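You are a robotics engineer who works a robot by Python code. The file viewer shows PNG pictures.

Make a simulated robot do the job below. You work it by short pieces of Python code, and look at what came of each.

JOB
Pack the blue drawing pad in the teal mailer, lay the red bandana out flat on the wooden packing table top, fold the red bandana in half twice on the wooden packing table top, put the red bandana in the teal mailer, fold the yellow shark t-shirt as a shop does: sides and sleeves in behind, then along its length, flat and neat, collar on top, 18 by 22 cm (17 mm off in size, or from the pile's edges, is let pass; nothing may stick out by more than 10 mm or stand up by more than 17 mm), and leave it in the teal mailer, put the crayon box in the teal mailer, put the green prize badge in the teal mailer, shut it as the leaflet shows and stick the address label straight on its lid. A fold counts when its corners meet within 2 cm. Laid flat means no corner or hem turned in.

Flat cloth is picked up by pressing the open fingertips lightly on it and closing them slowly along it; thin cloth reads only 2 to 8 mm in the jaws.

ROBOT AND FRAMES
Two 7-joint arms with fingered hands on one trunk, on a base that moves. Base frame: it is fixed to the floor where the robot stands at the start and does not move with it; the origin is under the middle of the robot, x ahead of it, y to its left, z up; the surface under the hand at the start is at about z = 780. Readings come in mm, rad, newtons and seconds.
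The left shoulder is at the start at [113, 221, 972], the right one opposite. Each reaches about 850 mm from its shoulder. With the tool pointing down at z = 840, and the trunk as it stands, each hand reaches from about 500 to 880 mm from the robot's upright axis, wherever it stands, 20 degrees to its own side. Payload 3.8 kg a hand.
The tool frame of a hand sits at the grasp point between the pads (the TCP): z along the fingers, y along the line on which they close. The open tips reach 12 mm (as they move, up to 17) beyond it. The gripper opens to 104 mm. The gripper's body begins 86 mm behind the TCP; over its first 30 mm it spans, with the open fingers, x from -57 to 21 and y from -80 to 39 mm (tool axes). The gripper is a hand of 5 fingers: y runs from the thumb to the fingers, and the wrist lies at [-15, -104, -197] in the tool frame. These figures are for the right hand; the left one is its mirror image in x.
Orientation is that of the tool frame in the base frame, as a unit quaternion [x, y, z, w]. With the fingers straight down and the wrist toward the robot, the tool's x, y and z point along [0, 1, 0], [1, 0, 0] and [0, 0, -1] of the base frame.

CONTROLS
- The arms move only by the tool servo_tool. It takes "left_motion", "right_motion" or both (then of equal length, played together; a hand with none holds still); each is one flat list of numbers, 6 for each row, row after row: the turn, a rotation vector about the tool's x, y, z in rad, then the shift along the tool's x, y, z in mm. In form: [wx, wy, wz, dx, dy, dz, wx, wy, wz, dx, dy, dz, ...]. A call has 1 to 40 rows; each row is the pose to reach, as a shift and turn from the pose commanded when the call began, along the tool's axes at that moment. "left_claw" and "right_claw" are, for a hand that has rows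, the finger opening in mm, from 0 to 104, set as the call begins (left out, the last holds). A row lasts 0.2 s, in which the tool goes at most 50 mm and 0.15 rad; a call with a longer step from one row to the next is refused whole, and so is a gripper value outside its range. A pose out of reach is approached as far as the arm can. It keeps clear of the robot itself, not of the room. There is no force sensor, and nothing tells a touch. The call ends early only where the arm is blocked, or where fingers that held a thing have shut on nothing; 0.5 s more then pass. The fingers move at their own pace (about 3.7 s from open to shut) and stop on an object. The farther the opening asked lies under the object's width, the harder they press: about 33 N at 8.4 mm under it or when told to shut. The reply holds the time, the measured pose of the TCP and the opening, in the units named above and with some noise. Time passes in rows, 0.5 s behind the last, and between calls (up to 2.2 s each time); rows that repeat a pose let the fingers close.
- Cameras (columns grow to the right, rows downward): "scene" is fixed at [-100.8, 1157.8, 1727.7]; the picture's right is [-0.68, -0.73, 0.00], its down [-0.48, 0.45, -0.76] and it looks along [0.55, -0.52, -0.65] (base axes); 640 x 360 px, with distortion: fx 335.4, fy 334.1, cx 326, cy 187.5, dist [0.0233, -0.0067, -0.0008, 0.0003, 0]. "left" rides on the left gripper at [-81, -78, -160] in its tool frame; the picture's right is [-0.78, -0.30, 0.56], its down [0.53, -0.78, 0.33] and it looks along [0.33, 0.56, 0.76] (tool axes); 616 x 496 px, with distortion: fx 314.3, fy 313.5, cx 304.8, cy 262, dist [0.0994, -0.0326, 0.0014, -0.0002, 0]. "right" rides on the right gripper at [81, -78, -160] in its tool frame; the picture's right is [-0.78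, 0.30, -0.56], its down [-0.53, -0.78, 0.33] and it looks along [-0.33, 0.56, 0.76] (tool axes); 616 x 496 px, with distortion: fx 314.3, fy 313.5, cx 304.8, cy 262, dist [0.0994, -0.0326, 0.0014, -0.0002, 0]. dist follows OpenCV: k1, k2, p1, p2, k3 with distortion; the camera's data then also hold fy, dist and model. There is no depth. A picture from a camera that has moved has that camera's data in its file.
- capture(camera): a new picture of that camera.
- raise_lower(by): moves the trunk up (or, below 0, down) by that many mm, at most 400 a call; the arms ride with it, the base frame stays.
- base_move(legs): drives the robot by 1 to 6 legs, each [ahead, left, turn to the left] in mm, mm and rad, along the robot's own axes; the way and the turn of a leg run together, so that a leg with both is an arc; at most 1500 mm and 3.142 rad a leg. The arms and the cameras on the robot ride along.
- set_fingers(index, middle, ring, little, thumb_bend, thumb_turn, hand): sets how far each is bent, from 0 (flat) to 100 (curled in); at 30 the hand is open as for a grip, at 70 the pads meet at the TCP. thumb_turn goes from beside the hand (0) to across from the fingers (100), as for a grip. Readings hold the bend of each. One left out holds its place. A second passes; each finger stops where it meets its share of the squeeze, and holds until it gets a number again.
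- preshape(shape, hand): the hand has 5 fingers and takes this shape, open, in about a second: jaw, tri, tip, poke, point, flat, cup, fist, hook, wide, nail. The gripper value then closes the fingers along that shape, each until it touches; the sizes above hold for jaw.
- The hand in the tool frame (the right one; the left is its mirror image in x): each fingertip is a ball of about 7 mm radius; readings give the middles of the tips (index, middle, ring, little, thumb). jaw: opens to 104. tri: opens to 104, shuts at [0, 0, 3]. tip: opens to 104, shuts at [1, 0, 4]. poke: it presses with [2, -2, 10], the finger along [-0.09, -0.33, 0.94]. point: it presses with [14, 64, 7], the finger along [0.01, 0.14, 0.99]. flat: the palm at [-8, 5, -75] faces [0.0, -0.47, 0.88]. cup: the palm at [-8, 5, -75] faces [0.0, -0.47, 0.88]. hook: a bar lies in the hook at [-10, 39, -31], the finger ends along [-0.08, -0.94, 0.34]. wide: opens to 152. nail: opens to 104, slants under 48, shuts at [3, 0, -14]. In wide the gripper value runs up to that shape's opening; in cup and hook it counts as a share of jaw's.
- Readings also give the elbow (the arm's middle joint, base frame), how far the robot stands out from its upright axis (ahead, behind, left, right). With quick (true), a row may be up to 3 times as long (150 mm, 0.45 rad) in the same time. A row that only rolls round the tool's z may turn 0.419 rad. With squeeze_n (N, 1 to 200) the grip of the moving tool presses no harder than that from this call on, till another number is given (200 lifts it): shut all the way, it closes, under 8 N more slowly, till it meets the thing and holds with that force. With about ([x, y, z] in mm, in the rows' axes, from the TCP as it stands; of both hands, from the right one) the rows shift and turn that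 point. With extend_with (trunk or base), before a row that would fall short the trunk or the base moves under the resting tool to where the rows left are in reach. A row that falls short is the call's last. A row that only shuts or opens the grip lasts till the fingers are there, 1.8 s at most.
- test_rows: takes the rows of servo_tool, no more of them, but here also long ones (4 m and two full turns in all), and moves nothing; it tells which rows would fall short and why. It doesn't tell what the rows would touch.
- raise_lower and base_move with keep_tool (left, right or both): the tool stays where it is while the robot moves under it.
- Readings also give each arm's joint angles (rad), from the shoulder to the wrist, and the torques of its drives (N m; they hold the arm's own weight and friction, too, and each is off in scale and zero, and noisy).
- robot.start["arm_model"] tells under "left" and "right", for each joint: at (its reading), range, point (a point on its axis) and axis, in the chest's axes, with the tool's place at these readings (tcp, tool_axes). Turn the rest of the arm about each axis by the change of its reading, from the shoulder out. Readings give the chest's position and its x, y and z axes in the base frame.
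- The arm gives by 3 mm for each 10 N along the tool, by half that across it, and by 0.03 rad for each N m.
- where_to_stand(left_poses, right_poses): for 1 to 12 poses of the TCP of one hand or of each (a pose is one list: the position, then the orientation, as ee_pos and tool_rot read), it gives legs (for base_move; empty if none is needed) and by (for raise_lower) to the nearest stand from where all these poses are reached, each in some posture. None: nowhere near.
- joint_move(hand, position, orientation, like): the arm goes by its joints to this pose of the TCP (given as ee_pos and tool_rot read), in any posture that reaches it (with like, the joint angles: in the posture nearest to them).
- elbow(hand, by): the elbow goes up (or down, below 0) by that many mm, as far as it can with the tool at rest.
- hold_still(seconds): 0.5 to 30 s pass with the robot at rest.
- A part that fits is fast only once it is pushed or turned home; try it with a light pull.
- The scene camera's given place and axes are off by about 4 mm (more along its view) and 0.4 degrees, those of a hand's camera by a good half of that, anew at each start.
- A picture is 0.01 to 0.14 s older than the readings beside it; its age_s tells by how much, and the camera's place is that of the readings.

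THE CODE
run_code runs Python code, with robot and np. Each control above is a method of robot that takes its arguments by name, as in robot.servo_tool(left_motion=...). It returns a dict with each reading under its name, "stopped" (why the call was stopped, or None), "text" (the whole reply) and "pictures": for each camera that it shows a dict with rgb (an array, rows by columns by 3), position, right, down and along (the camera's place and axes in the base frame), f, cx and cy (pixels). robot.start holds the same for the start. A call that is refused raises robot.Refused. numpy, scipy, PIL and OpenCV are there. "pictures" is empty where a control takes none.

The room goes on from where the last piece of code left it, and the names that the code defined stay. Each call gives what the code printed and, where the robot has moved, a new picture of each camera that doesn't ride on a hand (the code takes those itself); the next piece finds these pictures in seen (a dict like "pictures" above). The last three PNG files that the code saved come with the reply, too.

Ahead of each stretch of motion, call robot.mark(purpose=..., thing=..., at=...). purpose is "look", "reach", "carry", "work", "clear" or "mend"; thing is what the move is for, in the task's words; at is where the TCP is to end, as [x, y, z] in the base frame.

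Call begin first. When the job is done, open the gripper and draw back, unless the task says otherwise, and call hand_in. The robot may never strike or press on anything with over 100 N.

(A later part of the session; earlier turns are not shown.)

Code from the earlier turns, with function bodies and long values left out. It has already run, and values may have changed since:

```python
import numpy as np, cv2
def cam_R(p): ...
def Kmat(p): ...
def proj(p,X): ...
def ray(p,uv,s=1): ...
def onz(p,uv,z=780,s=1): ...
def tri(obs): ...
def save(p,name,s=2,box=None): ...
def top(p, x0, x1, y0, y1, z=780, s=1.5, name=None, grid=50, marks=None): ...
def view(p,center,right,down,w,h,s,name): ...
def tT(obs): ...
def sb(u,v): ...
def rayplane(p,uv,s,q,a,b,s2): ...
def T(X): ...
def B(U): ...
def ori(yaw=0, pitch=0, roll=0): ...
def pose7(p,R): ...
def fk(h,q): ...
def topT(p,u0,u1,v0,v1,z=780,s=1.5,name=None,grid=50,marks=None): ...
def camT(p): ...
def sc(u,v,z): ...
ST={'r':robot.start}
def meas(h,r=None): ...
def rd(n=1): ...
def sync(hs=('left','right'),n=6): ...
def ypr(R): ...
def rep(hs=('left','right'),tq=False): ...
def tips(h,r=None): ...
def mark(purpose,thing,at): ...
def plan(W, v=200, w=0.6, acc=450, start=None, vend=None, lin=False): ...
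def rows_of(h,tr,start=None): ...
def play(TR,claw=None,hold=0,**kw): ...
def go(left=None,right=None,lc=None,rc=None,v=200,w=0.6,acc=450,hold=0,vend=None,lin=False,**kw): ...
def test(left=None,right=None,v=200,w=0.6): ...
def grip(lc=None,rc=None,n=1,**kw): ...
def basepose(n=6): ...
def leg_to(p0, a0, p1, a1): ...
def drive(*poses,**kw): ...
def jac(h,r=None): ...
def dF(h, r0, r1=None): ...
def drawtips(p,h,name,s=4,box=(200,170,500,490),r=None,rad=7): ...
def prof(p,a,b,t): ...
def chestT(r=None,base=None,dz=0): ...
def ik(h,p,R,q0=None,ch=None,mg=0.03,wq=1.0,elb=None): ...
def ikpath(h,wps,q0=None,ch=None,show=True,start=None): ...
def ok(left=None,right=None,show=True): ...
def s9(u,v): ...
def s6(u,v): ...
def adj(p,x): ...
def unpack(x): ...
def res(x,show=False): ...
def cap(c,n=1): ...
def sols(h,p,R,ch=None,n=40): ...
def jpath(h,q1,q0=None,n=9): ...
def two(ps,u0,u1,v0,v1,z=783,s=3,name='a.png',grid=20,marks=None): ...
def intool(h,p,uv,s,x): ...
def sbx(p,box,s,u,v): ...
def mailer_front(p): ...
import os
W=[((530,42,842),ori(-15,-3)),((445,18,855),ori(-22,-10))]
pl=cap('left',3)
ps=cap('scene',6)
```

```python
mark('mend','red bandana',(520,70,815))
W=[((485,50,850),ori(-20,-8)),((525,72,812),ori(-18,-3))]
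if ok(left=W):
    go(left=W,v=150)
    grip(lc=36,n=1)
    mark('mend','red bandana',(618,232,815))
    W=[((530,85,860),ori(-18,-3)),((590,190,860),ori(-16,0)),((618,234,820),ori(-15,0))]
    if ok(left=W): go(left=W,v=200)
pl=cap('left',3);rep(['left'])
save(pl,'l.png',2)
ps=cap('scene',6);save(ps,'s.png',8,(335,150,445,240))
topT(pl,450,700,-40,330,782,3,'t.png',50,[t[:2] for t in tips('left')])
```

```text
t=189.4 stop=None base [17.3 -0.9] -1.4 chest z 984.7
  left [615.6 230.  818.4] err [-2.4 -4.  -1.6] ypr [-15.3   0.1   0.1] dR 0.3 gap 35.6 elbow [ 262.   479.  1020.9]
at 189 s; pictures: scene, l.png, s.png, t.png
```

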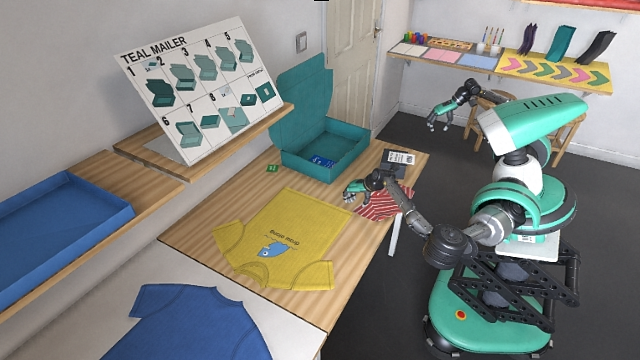

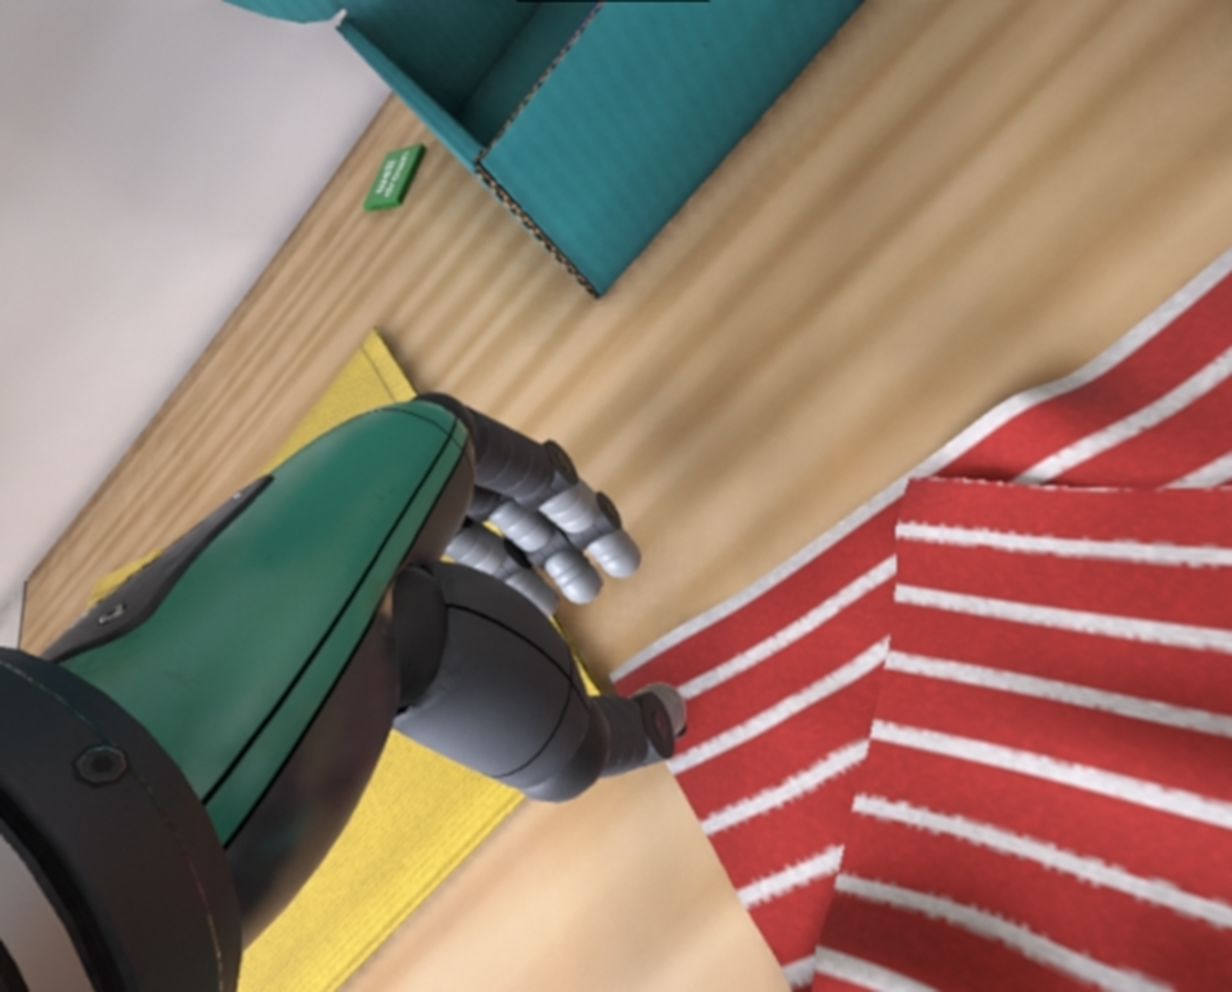

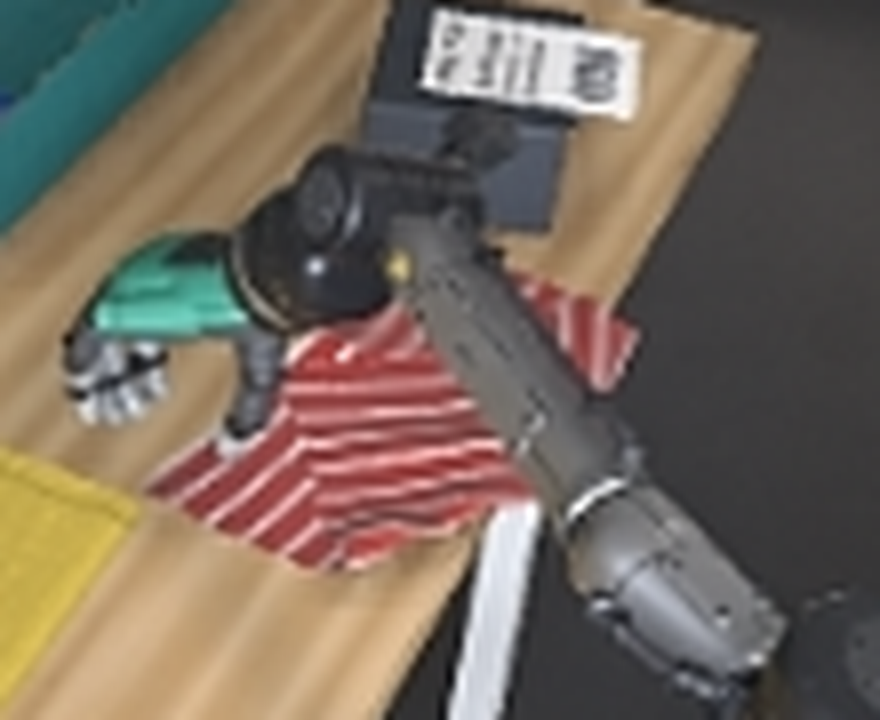

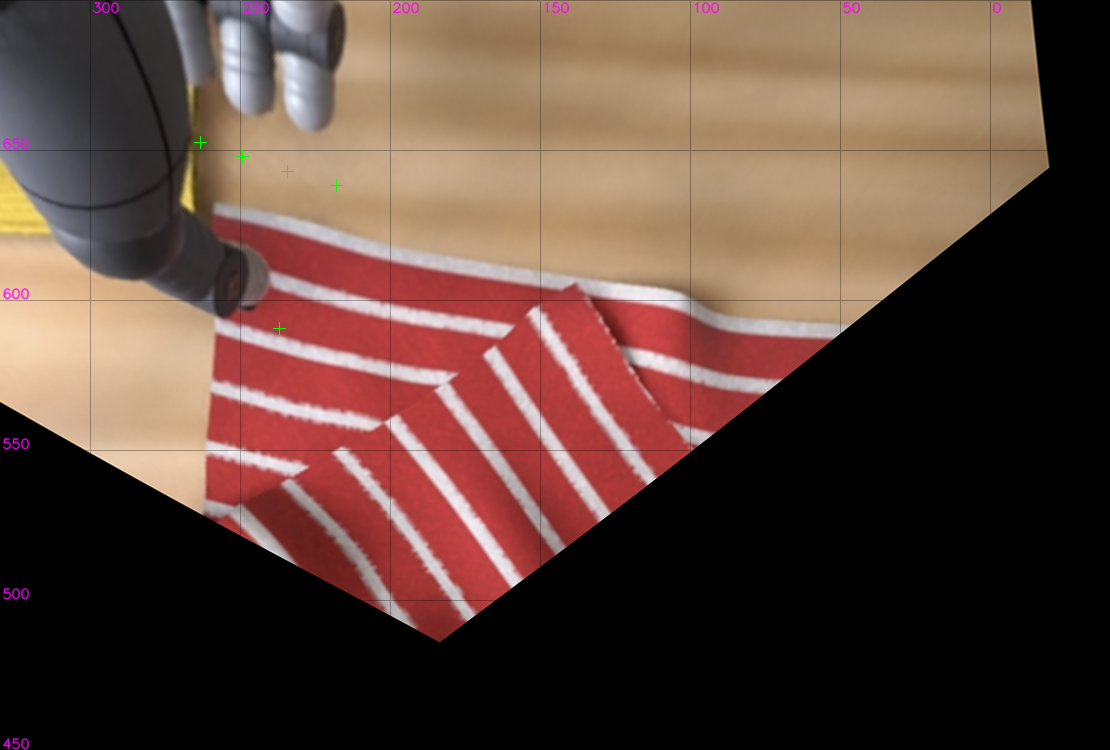

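```python
r0=ST['r']
mark('mend','red bandana',(622,234,787))
go(left=[((624.5,238,787),ori(-15))],v=90)
print(dF('left',r0));rep(['left'])
grip(lc=0,n=1,squeeze_n=25)
pa=cap('left',2)
mark('mend','red bandana',(600,310,812))
WL=[((621,244,808),ori(-15)),((608,285,814),ori(-15)),((602,318,812),ori(-15))]
WR=[((490,-220,915),ori(24)),((540,-40,905),ori(16)),((575,70,880),ori(10))]
if ok(left=WL,right=WR): go(left=WL,right=WR,rc=36,v=240)
pl=cap('left',3);pr=cap('right',3);rep(tq=True)
save(pa,'a.png',4,(220,220,460,460));save(pr,'r.png',2)
two([pl,pr],450,700,-20,360,782,2,'t.png',50,[t[:2] for t in tips('right')])
```

```text
[-2.   0.3  7.2]
t=190.4 stop=None base [17.2 -0.9] -1.4 chest z 985.2
  left [621.3 232.9 789.8] err [-3.2 -5.1  2.8] ypr [-14.9   0.    0.2] dR 0.2 gap 36.4 elbow [ 267.6  477.2 1017.2]
t=196.7 stop=None base [17.4 -0.8] -1.4 chest z 985.1
  left [599.2 313.2 810. ] err [-2.8 -4.8 -2. ] ypr [-14.9  -0.1   0.1] dR 0.1 gap 0.0 elbow [208.6 502.4 991.8]
     q [-0.73, 1.72, 1.18, 1.97, 1.44, -1.0, 0.36] tq [9.94, 3.68, 7.68, -0.56, -0.28, 0.75, 0.02] bend [69.0, 71.0, 71.0, 71.0, 71.0, 100.0]
  right [574.9  70.1 880. ] err [-0.1  0.1 -0. ] ypr [ 9.9  0.1 -0.1] dR 0.2 gap 36.4 elbow [ 390.4 -279.7 1086.8]
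     q [2.38, 0.28, -1.7, 1.74, -1.79, 1.31, -1.81] tq [13.64, 1.7, 8.12, -2.27, -0.64, -0.02, 0.09] bend [57.0, 56.0, 56.0, 56.0, 56.0, 100.0]
at 198 s; pictures: scene, r.png, t.png, t.png
```

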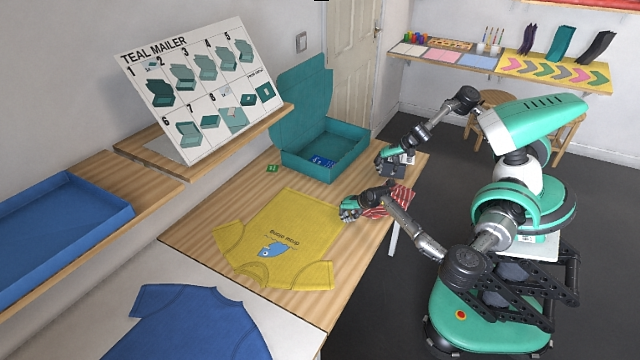

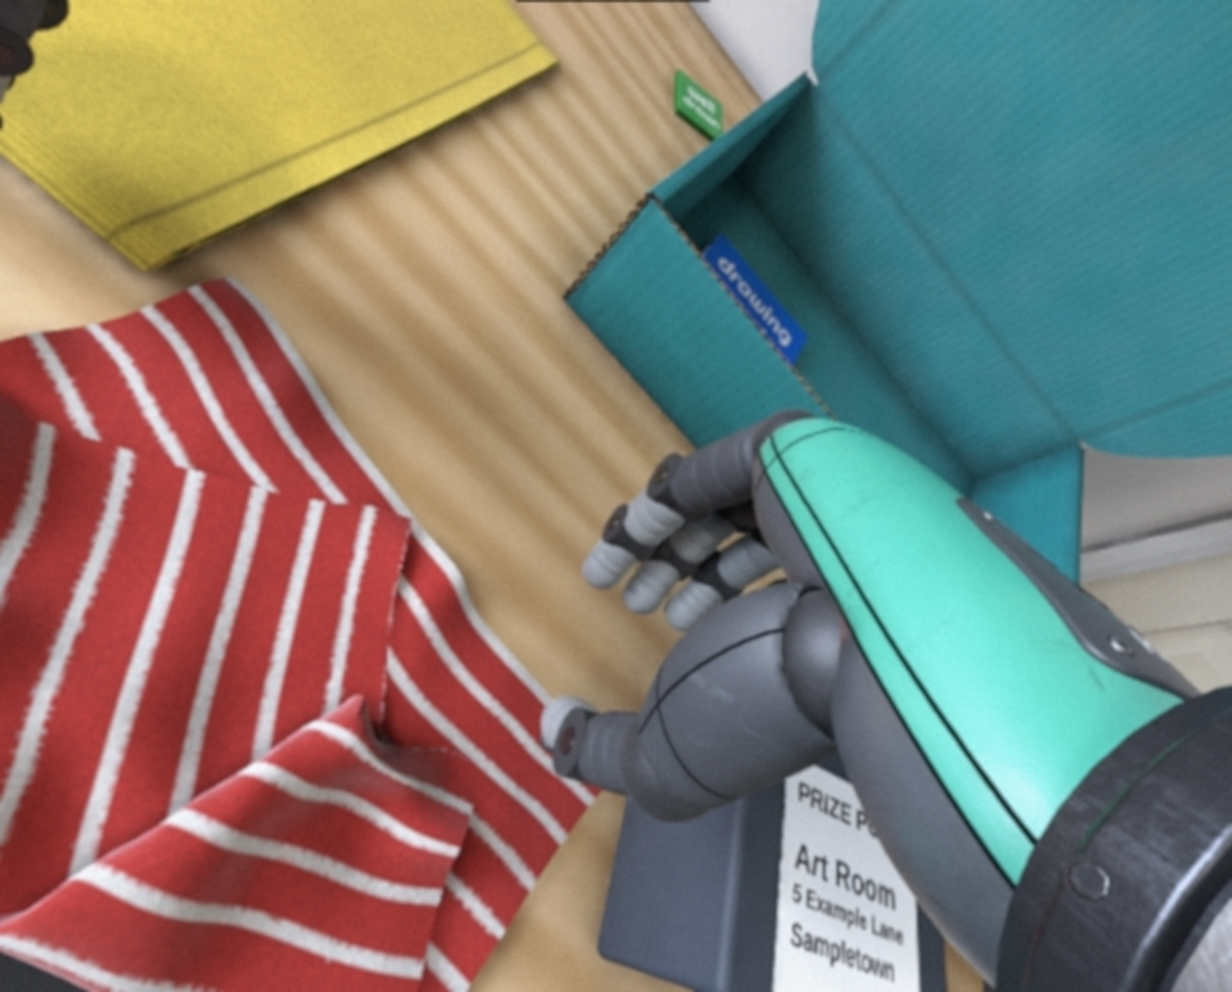

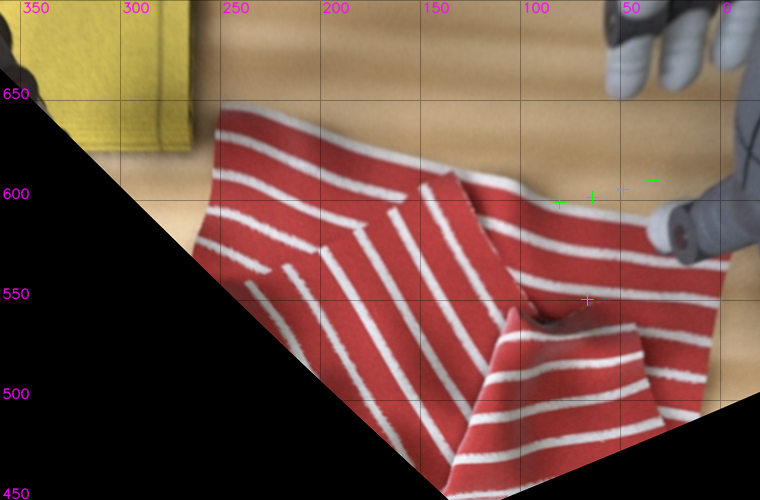

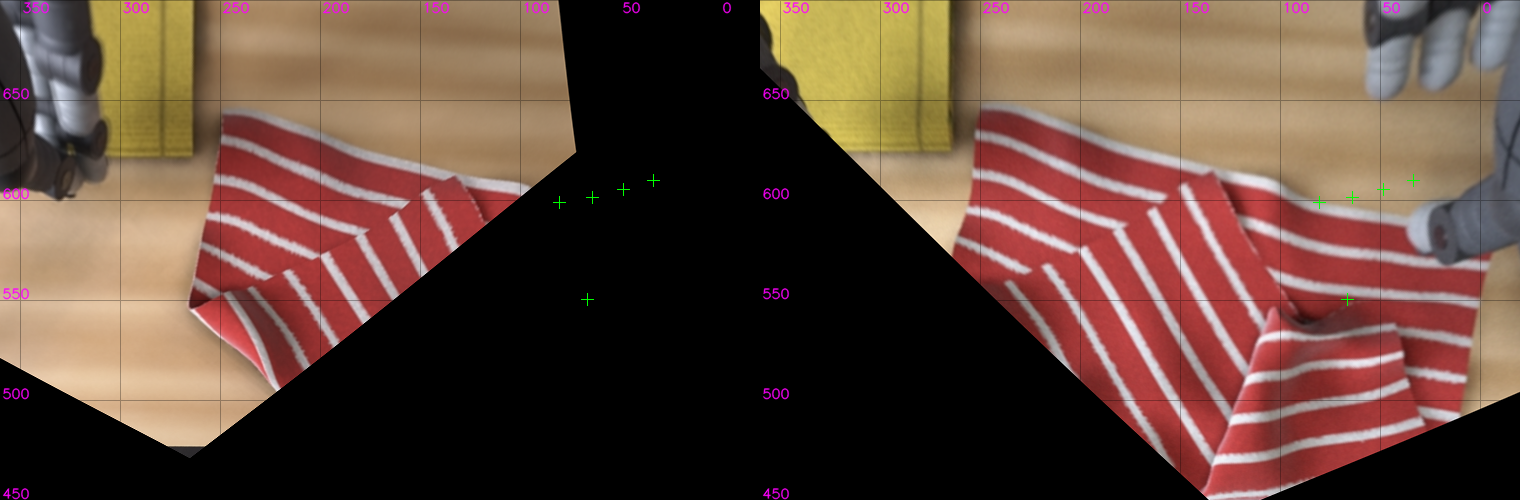

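```python
save(pa,'a.png',4,(220,220,460,460))
save(pl,'l.png',2)
print(np.array(ST['r']['right_fingertips']),np.array(ST['r']['left_fingertips']))
print(sorted(os.listdir('pics'))[-10:],len(os.listdir('pics')))
```

```text
[[  6.   25.1   4. ]
 [-10.6  25.    4. ]
 [-27.   26.3  -0.2]
 [-42.3  28.  -11.3]
 [  0.2 -25.    2.8]] [[ -8.2   3.2   3.4]
 [ 11.5   2.9   3.8]
 [ 27.    4.   -0.4]
 [ 43.1   6.6 -12.1]
 [  2.   -5.5   1.3]]
['731_left.json', '731_left.png', '732_right.json', '732_right.png', '733_right.json', '733_right.png', '734_right.json', '734_right.png', '735_scene.json', '735_scene.png'] 1206
at 198 s; pictures: a.png, l.png
```

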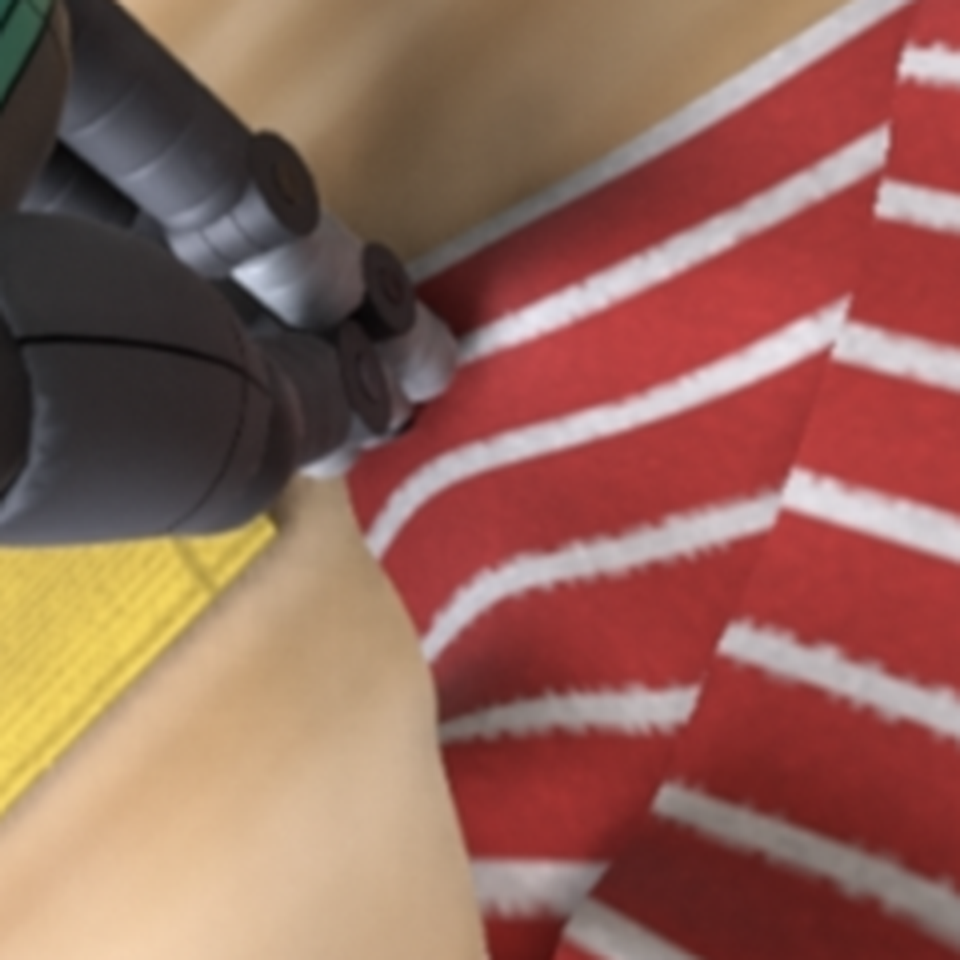

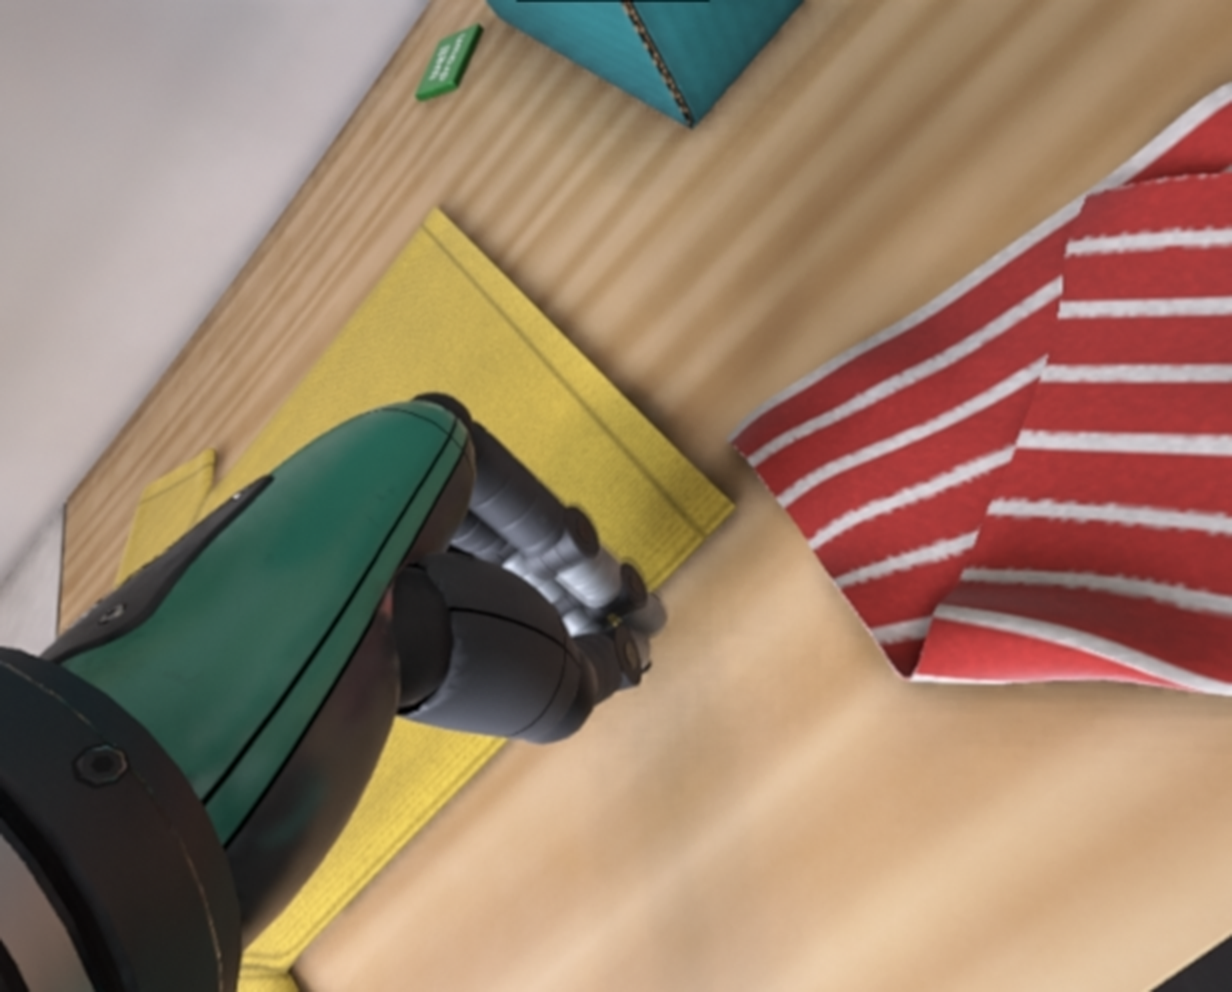

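```python
for n,uv,x in [('DIP36',(610,511),-15),('PIP36',(560,465),-16),('tip36',(620,555),-6),('DIP0',(632,585),-16),('PIP0',(580,533),-17),('thIP36',(657,722),-10),('thtip36',(660,705),0)]:
    print(n,intool('left',pl,uv,2,x))
save(pr,'r.png',7,(255,215,400,400))
ps=cap('scene',8);save(ps,'s.png',12,(330,135,420,230))
```

```text
DIP36 [-15.   32.6 -14.1]
PIP36 [-16.   38.4 -38.1]
tip36 [-6.  26.9  1.2]
DIP0 [-16.    2.2 -20.7]
PIP0 [-17.   11.1 -42. ]
thIP36 [-10.  -34.7 -22.2]
thtip36 [ -0.  -22.5   3.5]
at 199 s; pictures: r.png, s.png
```

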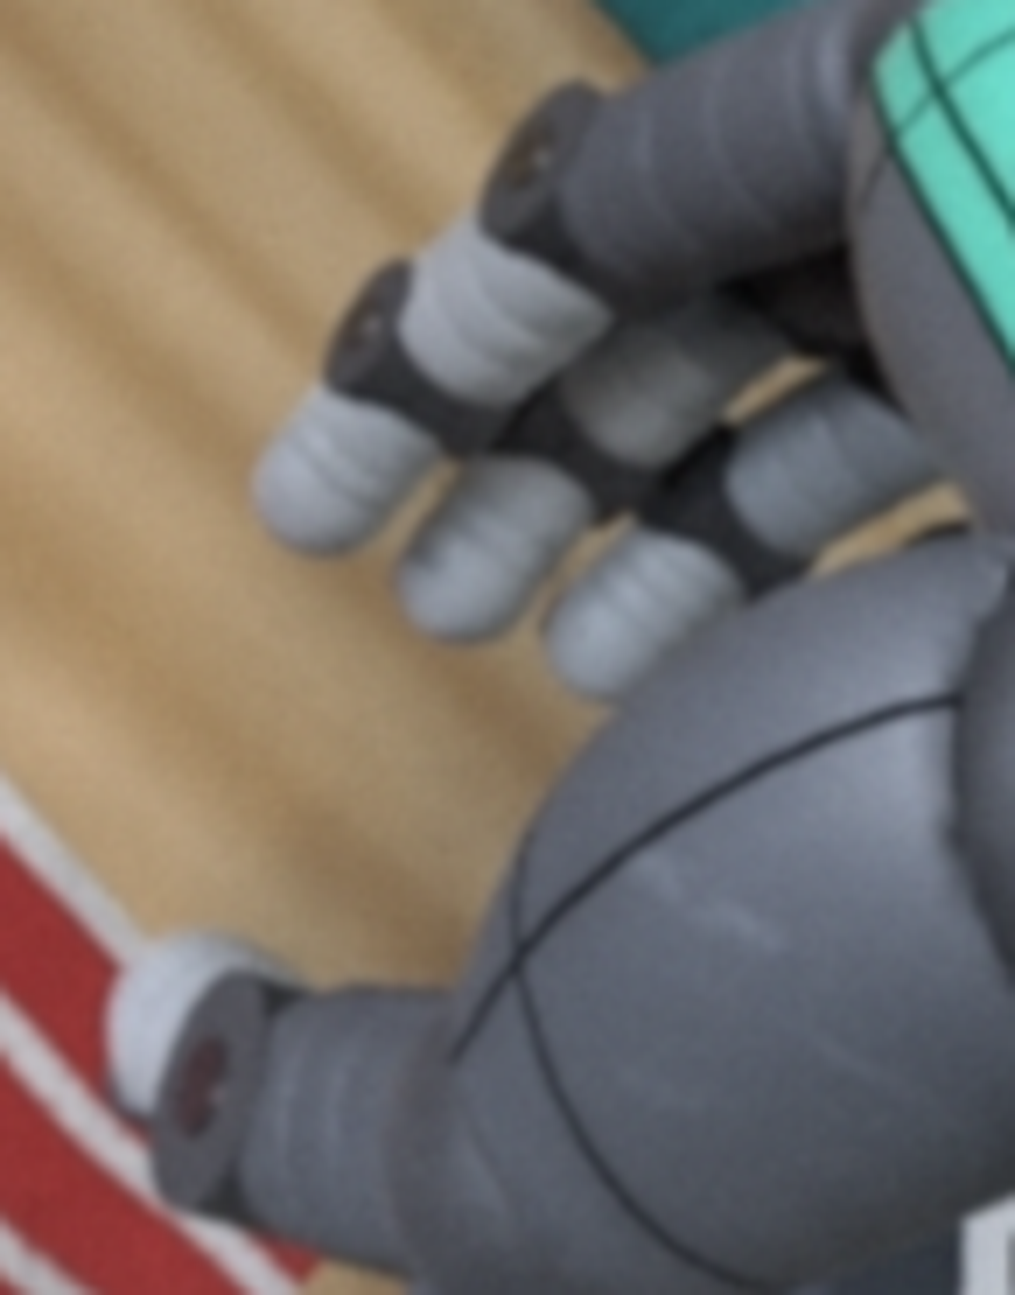

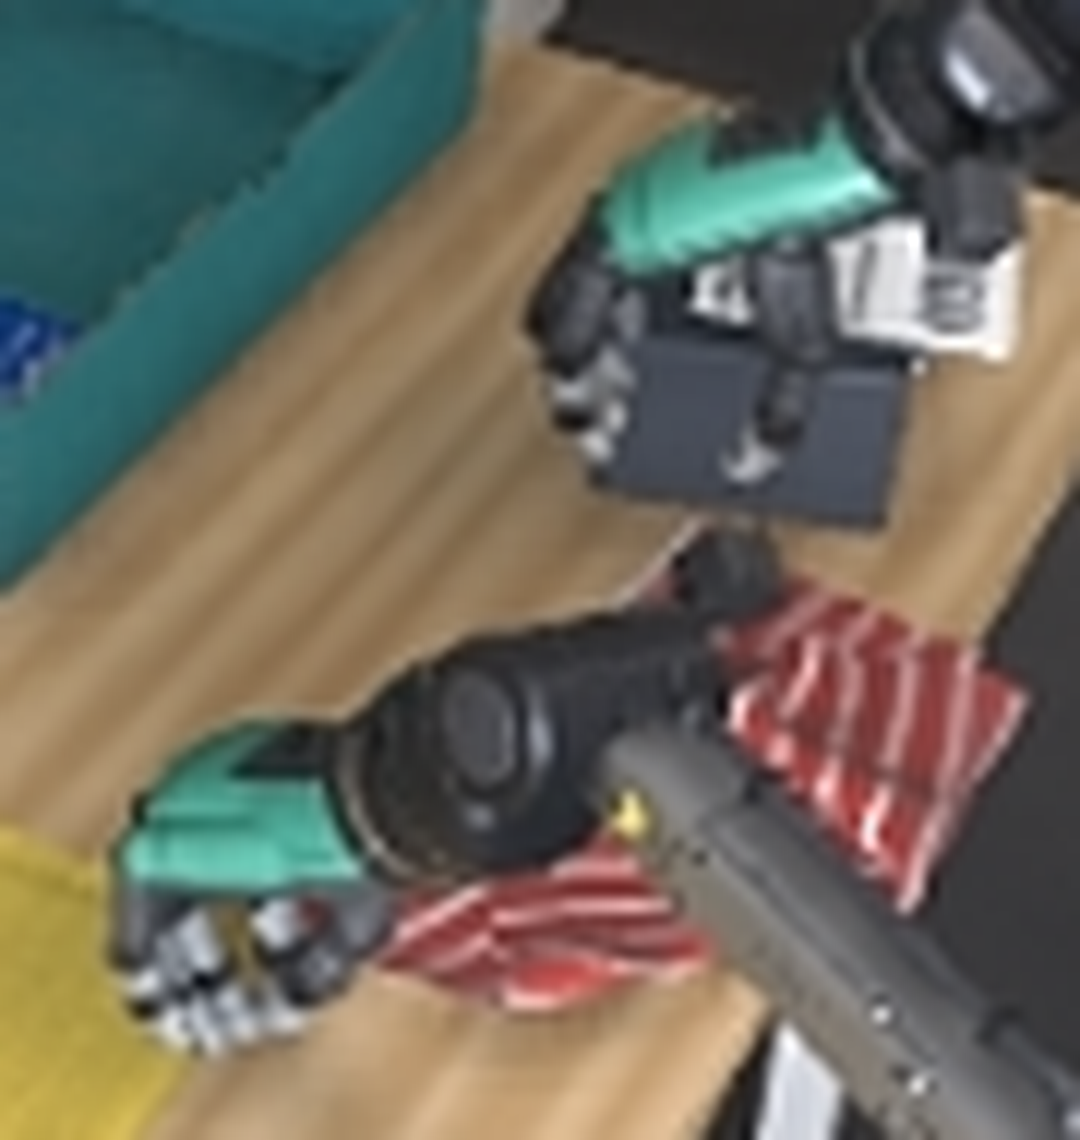

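```python
mark('mend','red bandana',(604,228,787))
W=[((603,260,822),ori(-19)),((607,233,812),ori(-20,-0.7))]
if ok(left=W): go(left=W,lc=58,v=70,hold=3)
r0=ST['r'];print(np.array(r0['left_fingertips']));pl=cap('left',2)
topT(pl,500,700,120,320,782,4,'t.png',50,[t[:2] for t in tips('left')]);print(tips('left'));rep(['left'])
```

```text
[[ -6.1  36.2   4.3]
 [ 10.9  36.2   3.7]
 [ 27.7  36.    0.4]
 [ 42.   39.3 -12.2]
 [  0.3 -36.9   3. ]]
[[636.4 210.5 805.6]
 [642.2 226.5 806.1]
 [647.8 242.3 809.3]
 [655.9 254.7 821.8]
 [569.9 241.4 807.6]]
t=201.5 stop=None base [17.4 -0.8] -1.4 chest z 985.1
  left [604.5 228.5 810.2] err [-2.5 -4.5 -1.8] ypr [-19.9  -0.6  -0.3] dR 0.3 gap 57.4 elbow [ 256.1  483.1 1016. ]
at 202 s; pictures: scene, t.png
```

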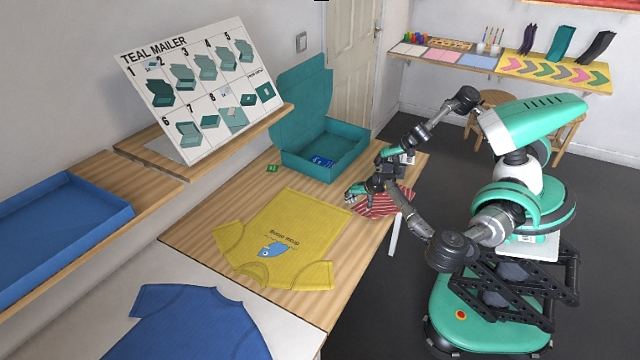

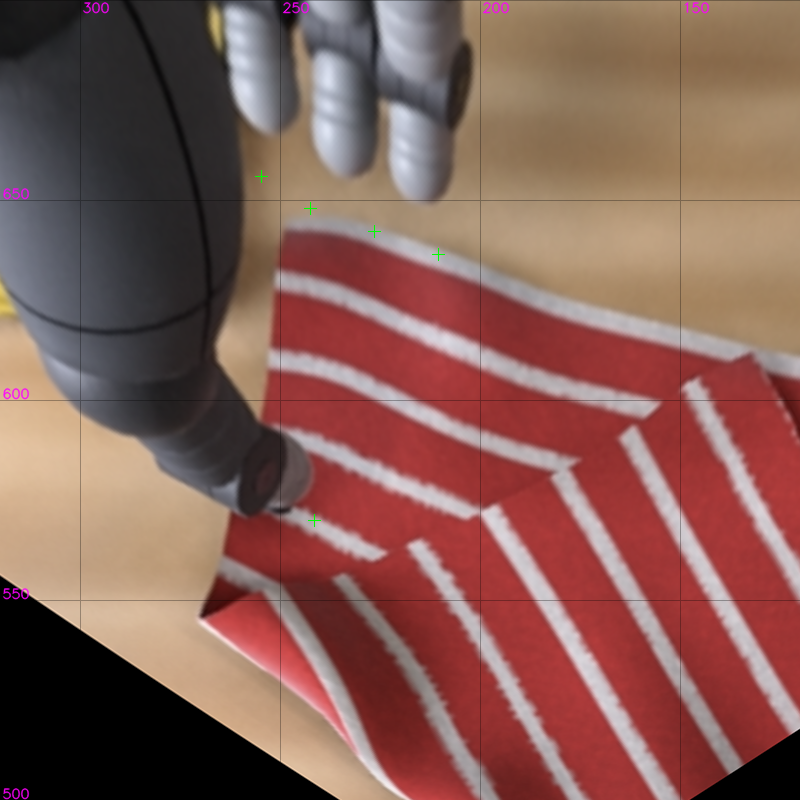

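```python
go(left=[((602,234,786.5),ori(-20,-0.7))],v=70)
print(dF('left',r0),np.array(ST['r']['left_fingertips']));rep(['left'])
grip(lc=0,n=1,squeeze_n=25)
print(np.array(ST['r']['left_fingertips']))
pa=cap('left',2);pr=cap('right',2)
save(pa,'a.png',4,(220,220,460,460));save(pr,'r.png',5,(0,60,240,260))
```

```text
[-0.6  1.3  8.5] [[ -6.1  36.2   4.3]
 [ 11.   36.1   3. ]
 [ 27.7  36.    0.4]
 [ 42.   39.3 -12.2]
 [  0.3 -36.9   3. ]]
t=202.6 stop=None base [17.4 -0.8] -1.4 chest z 985.4
  left [600.1 228.6 789.7] err [-1.9 -5.4  3.2] ypr [-20.    0.   -0.2] dR 0.7 gap 58.0 elbow [ 252.4  485.  1011.3]
[[ -5.4   4.2   5.7]
 [  6.3   2.4   4.6]
 [ 27.9  -0.2  -0.2]
 [ 42.2   2.9 -12.3]
 [ -0.9  -9.8   5.1]]
at 206 s; pictures: scene, a.png, r.png
```

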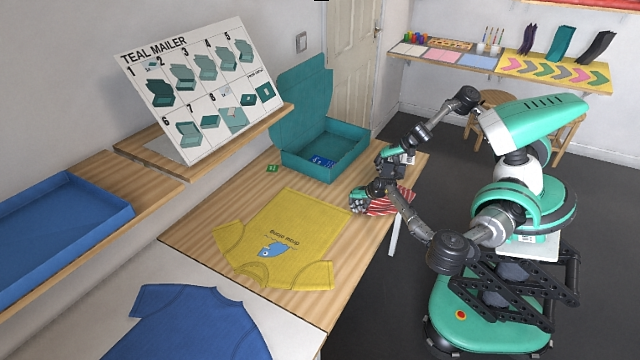

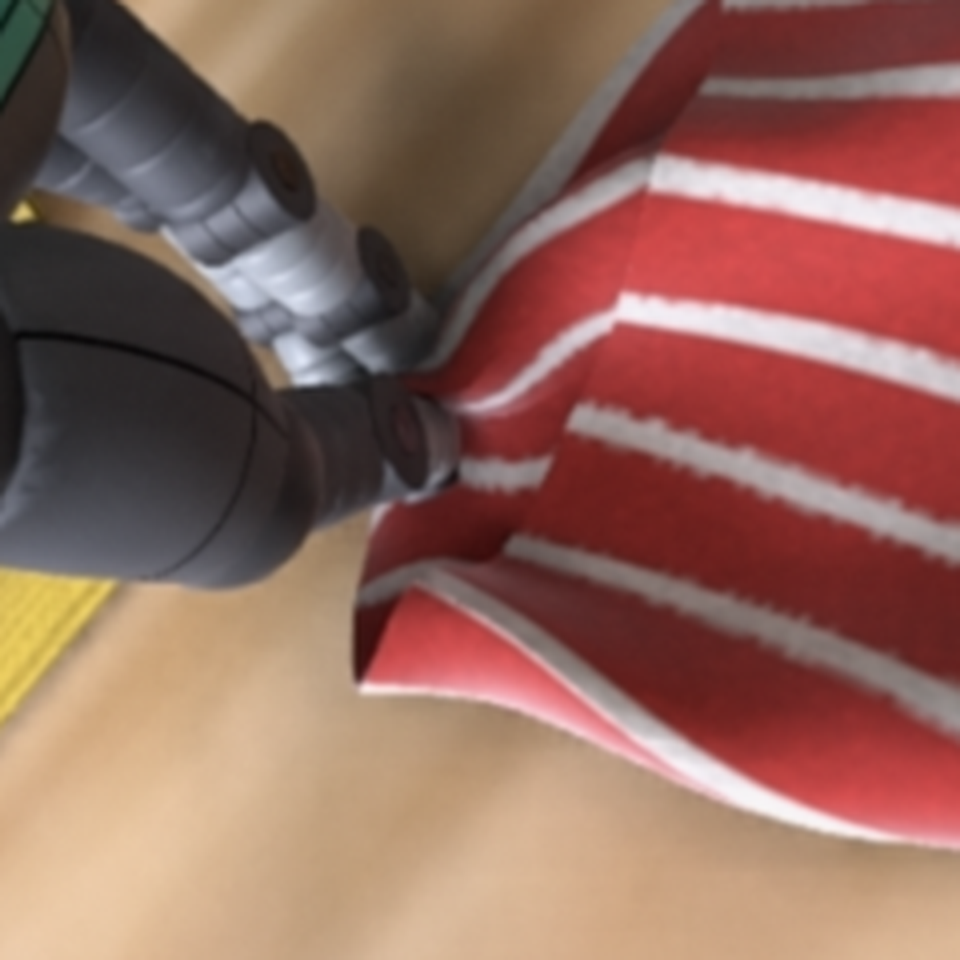

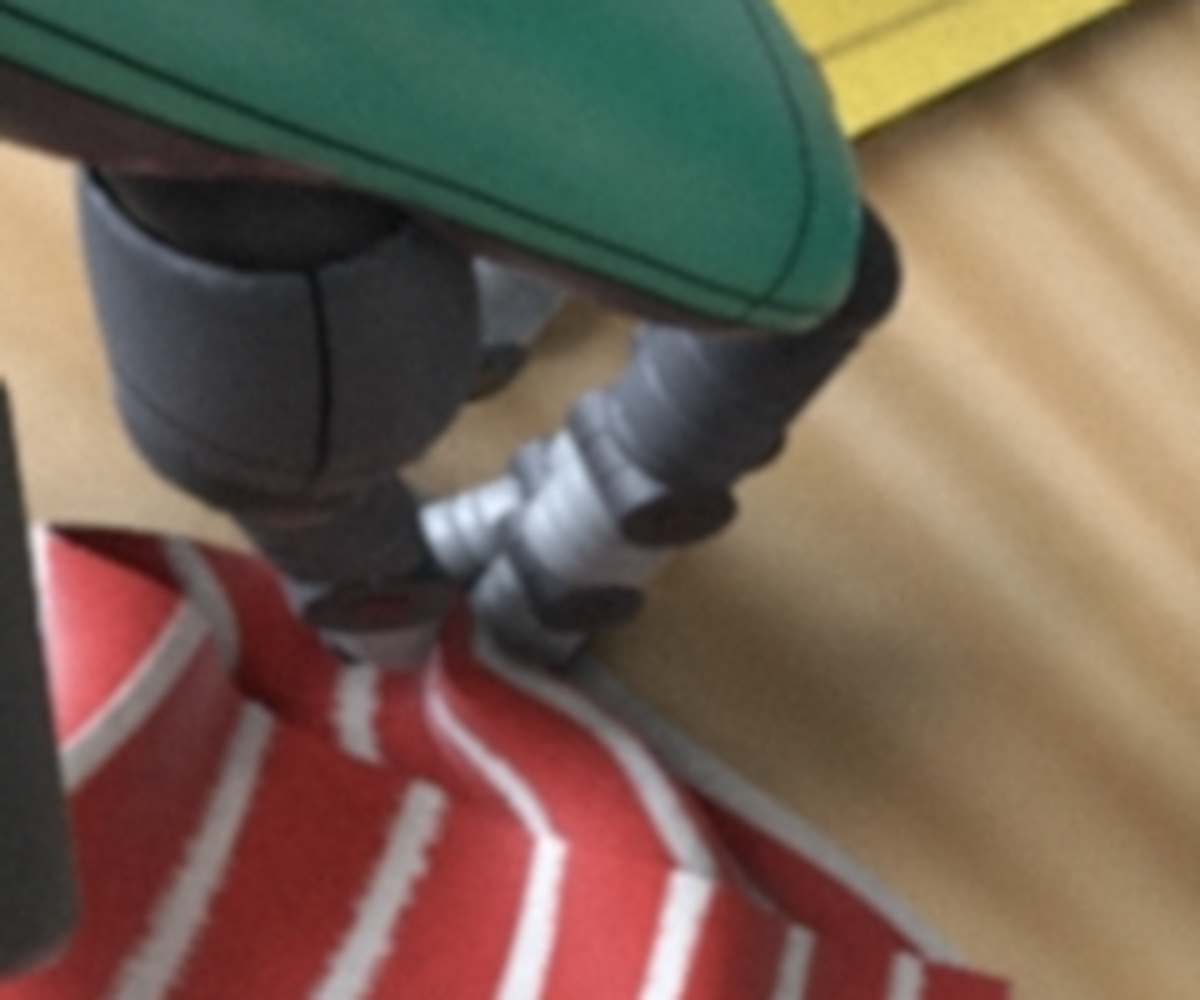

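```python
mark('mend','red bandana',(590,310,812))
WL=[((600,242,806),ori(-18)),((594,280,812),ori(-16)),((590,322,812),ori(-15))]
if ok(left=WL): go(left=WL,v=160)
pl=cap('left',3);pr=cap('right',3);rep()
save(pr,'r.png',2)
two([pl,pr],430,680,-20,360,782,2,'t.png',50,[t[:2] for t in tips('right')])
```

```text
t=208.2 stop=None base [17.4 -0.8] -1.4 chest z 985.1
  left [587.8 316.9 811.2] err [-2.2 -5.1 -0.8] ypr [-15.1  -0.   -0.2] dR 0.2 gap 0.0 elbow [196.3 506.4 990.1]
  right [575.1  70.5 880.9] err [0.1 0.5 0.9] ypr [ 9.9  0.1 -0.2] dR 0.3 gap 36.4 elbow [ 389.4 -279.5 1088.1]
at 208 s; pictures: scene, r.png, t.png, t.png
```

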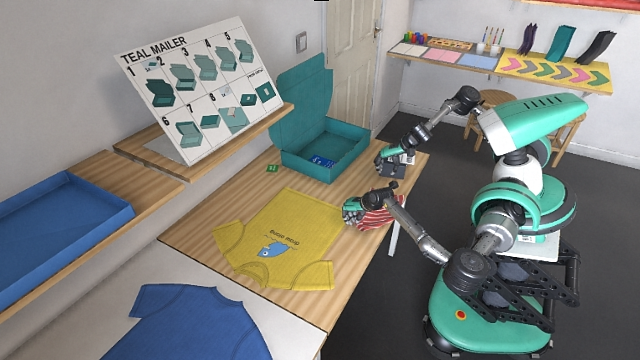

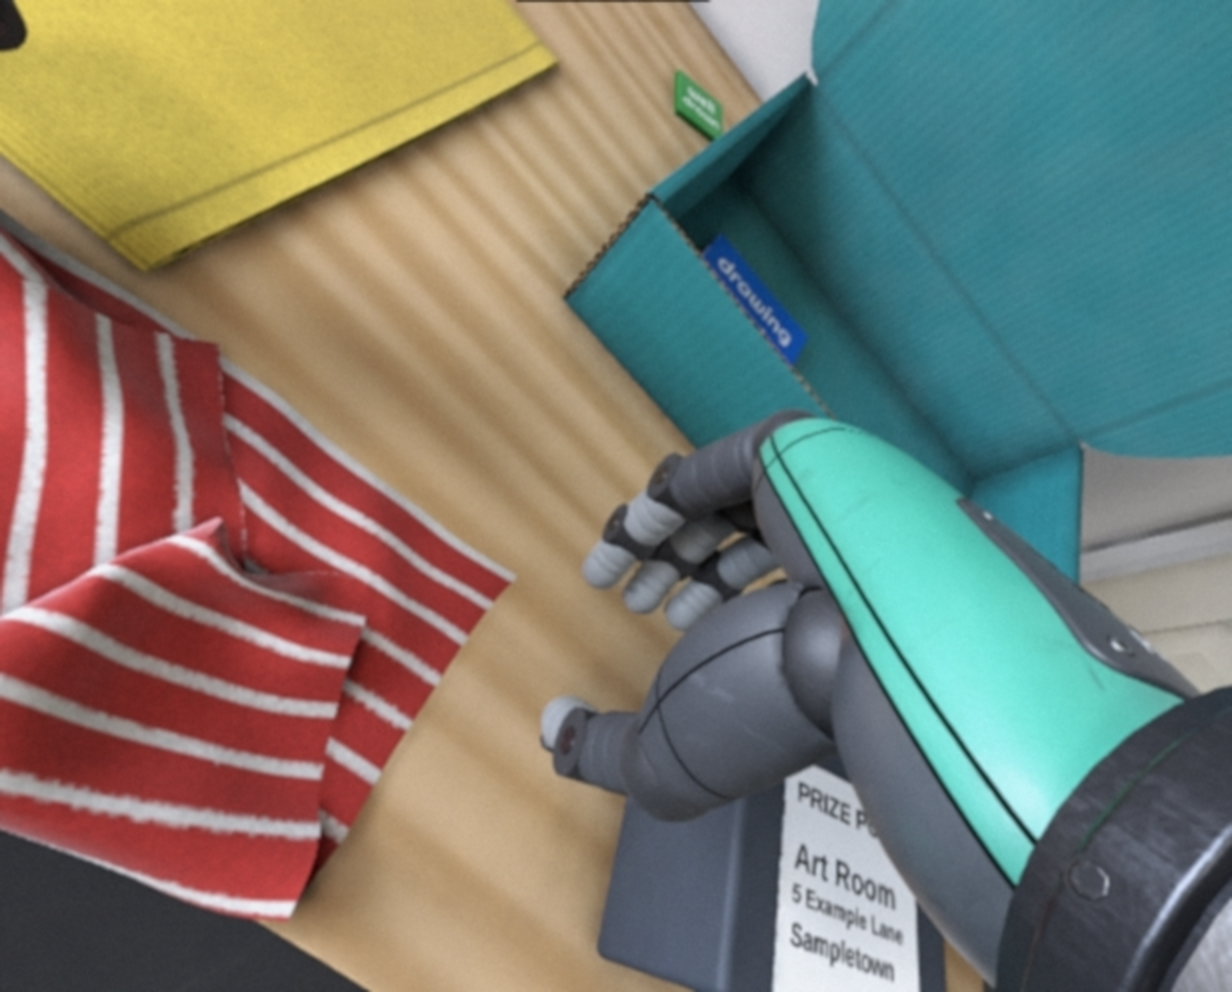

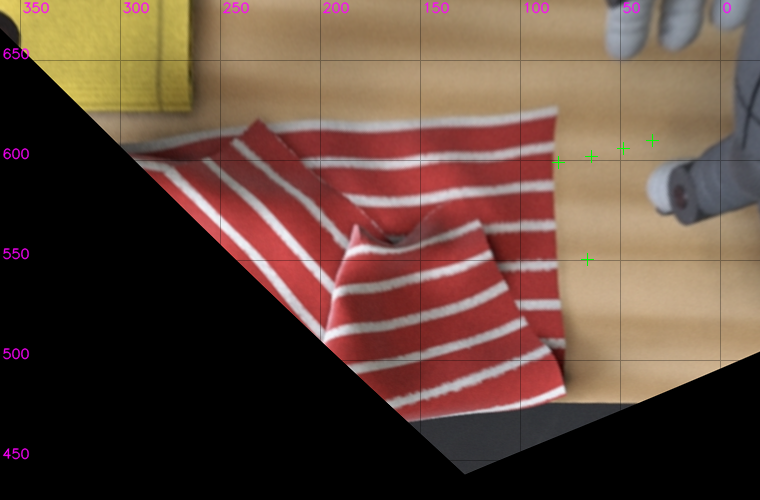

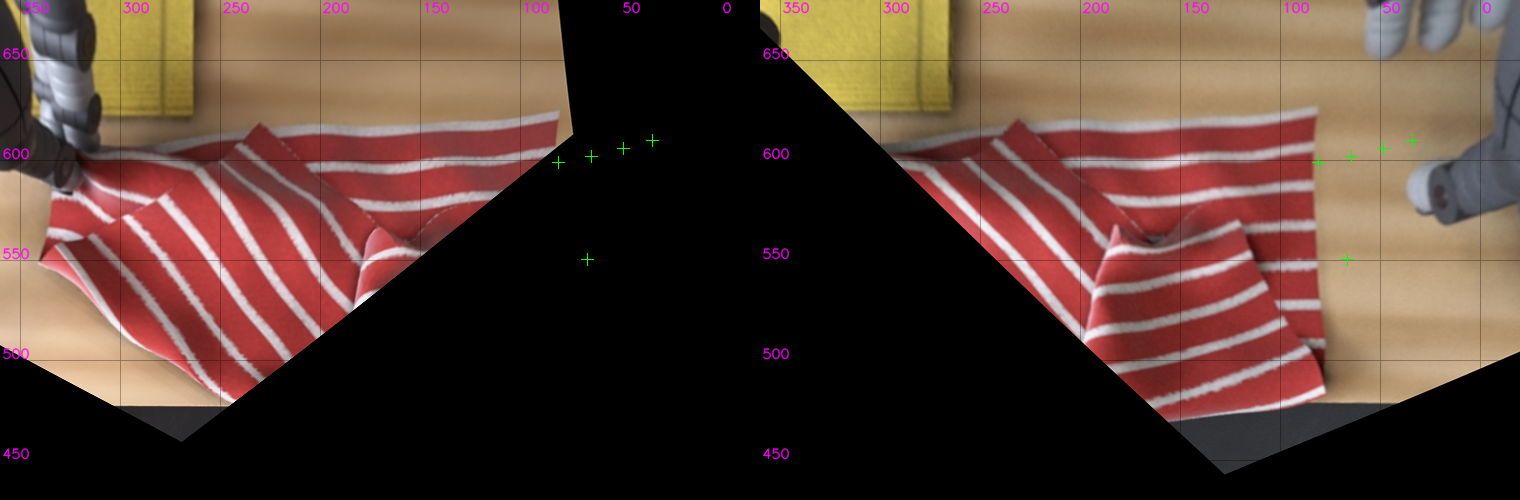

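```python
mark('mend','red bandana',(581,99,790))
W=[((580,95,845),ori(7,-0.3)),((581,99,808),ori(6,-0.3))]
if ok(right=W): go(right=W,rc=56,v=110)
r0=ST['r'];print(tips('right'));rep(['right'])
pb=cap('right',2)
go(right=[((581,99,789.5),ori(6,-0.3))],v=70)
print(dF('right',r0));rep(['right'])
grip(rc=0,n=1,squeeze_n=25)
print(np.array(ST['r']['right_fingertips']))
pr=cap('right',2);pl=cap('left',2)
save(pb,'b.png',3,(160,220,420,480));save(pr,'r.png',4,(160,220,400,460));save(pl,'l.png',2)
```

```text
[[613.4 109.4 804.5]
 [615.8  92.1 804.1]
 [618.   76.  808.7]
 [623.   61.6 820.7]
 [544.6  95.3 805.9]]
t=209.7 stop=None base [17.3 -0.9] -1.4 chest z 985.2
  right [580.5  99.4 808.7] err [-0.5  0.4  0.7] ypr [ 6.3 -0.3  0.1] dR 0.3 gap 53.9 elbow [ 405.9 -244.1 1059.2]
[ 0.7 -0.3  7. ]
t=210.8 stop=None base [17.2 -0.9] -1.4 chest z 985.6
  right [581.   99.5 793.7] err [0.  0.5 4.2] ypr [ 6.3 -0.1  0.1] dR 0.4 gap 54.0 elbow [ 407.6 -242.4 1052. ]
[[  7.5   4.6   4.1]
 [-14.2   3.5   4.1]
 [-27.2   0.    0.4]
 [-42.1   2.1 -12. ]
 [ -0.8  -6.6   4.2]]
at 215 s; pictures: scene, b.png, r.png, l.png
```

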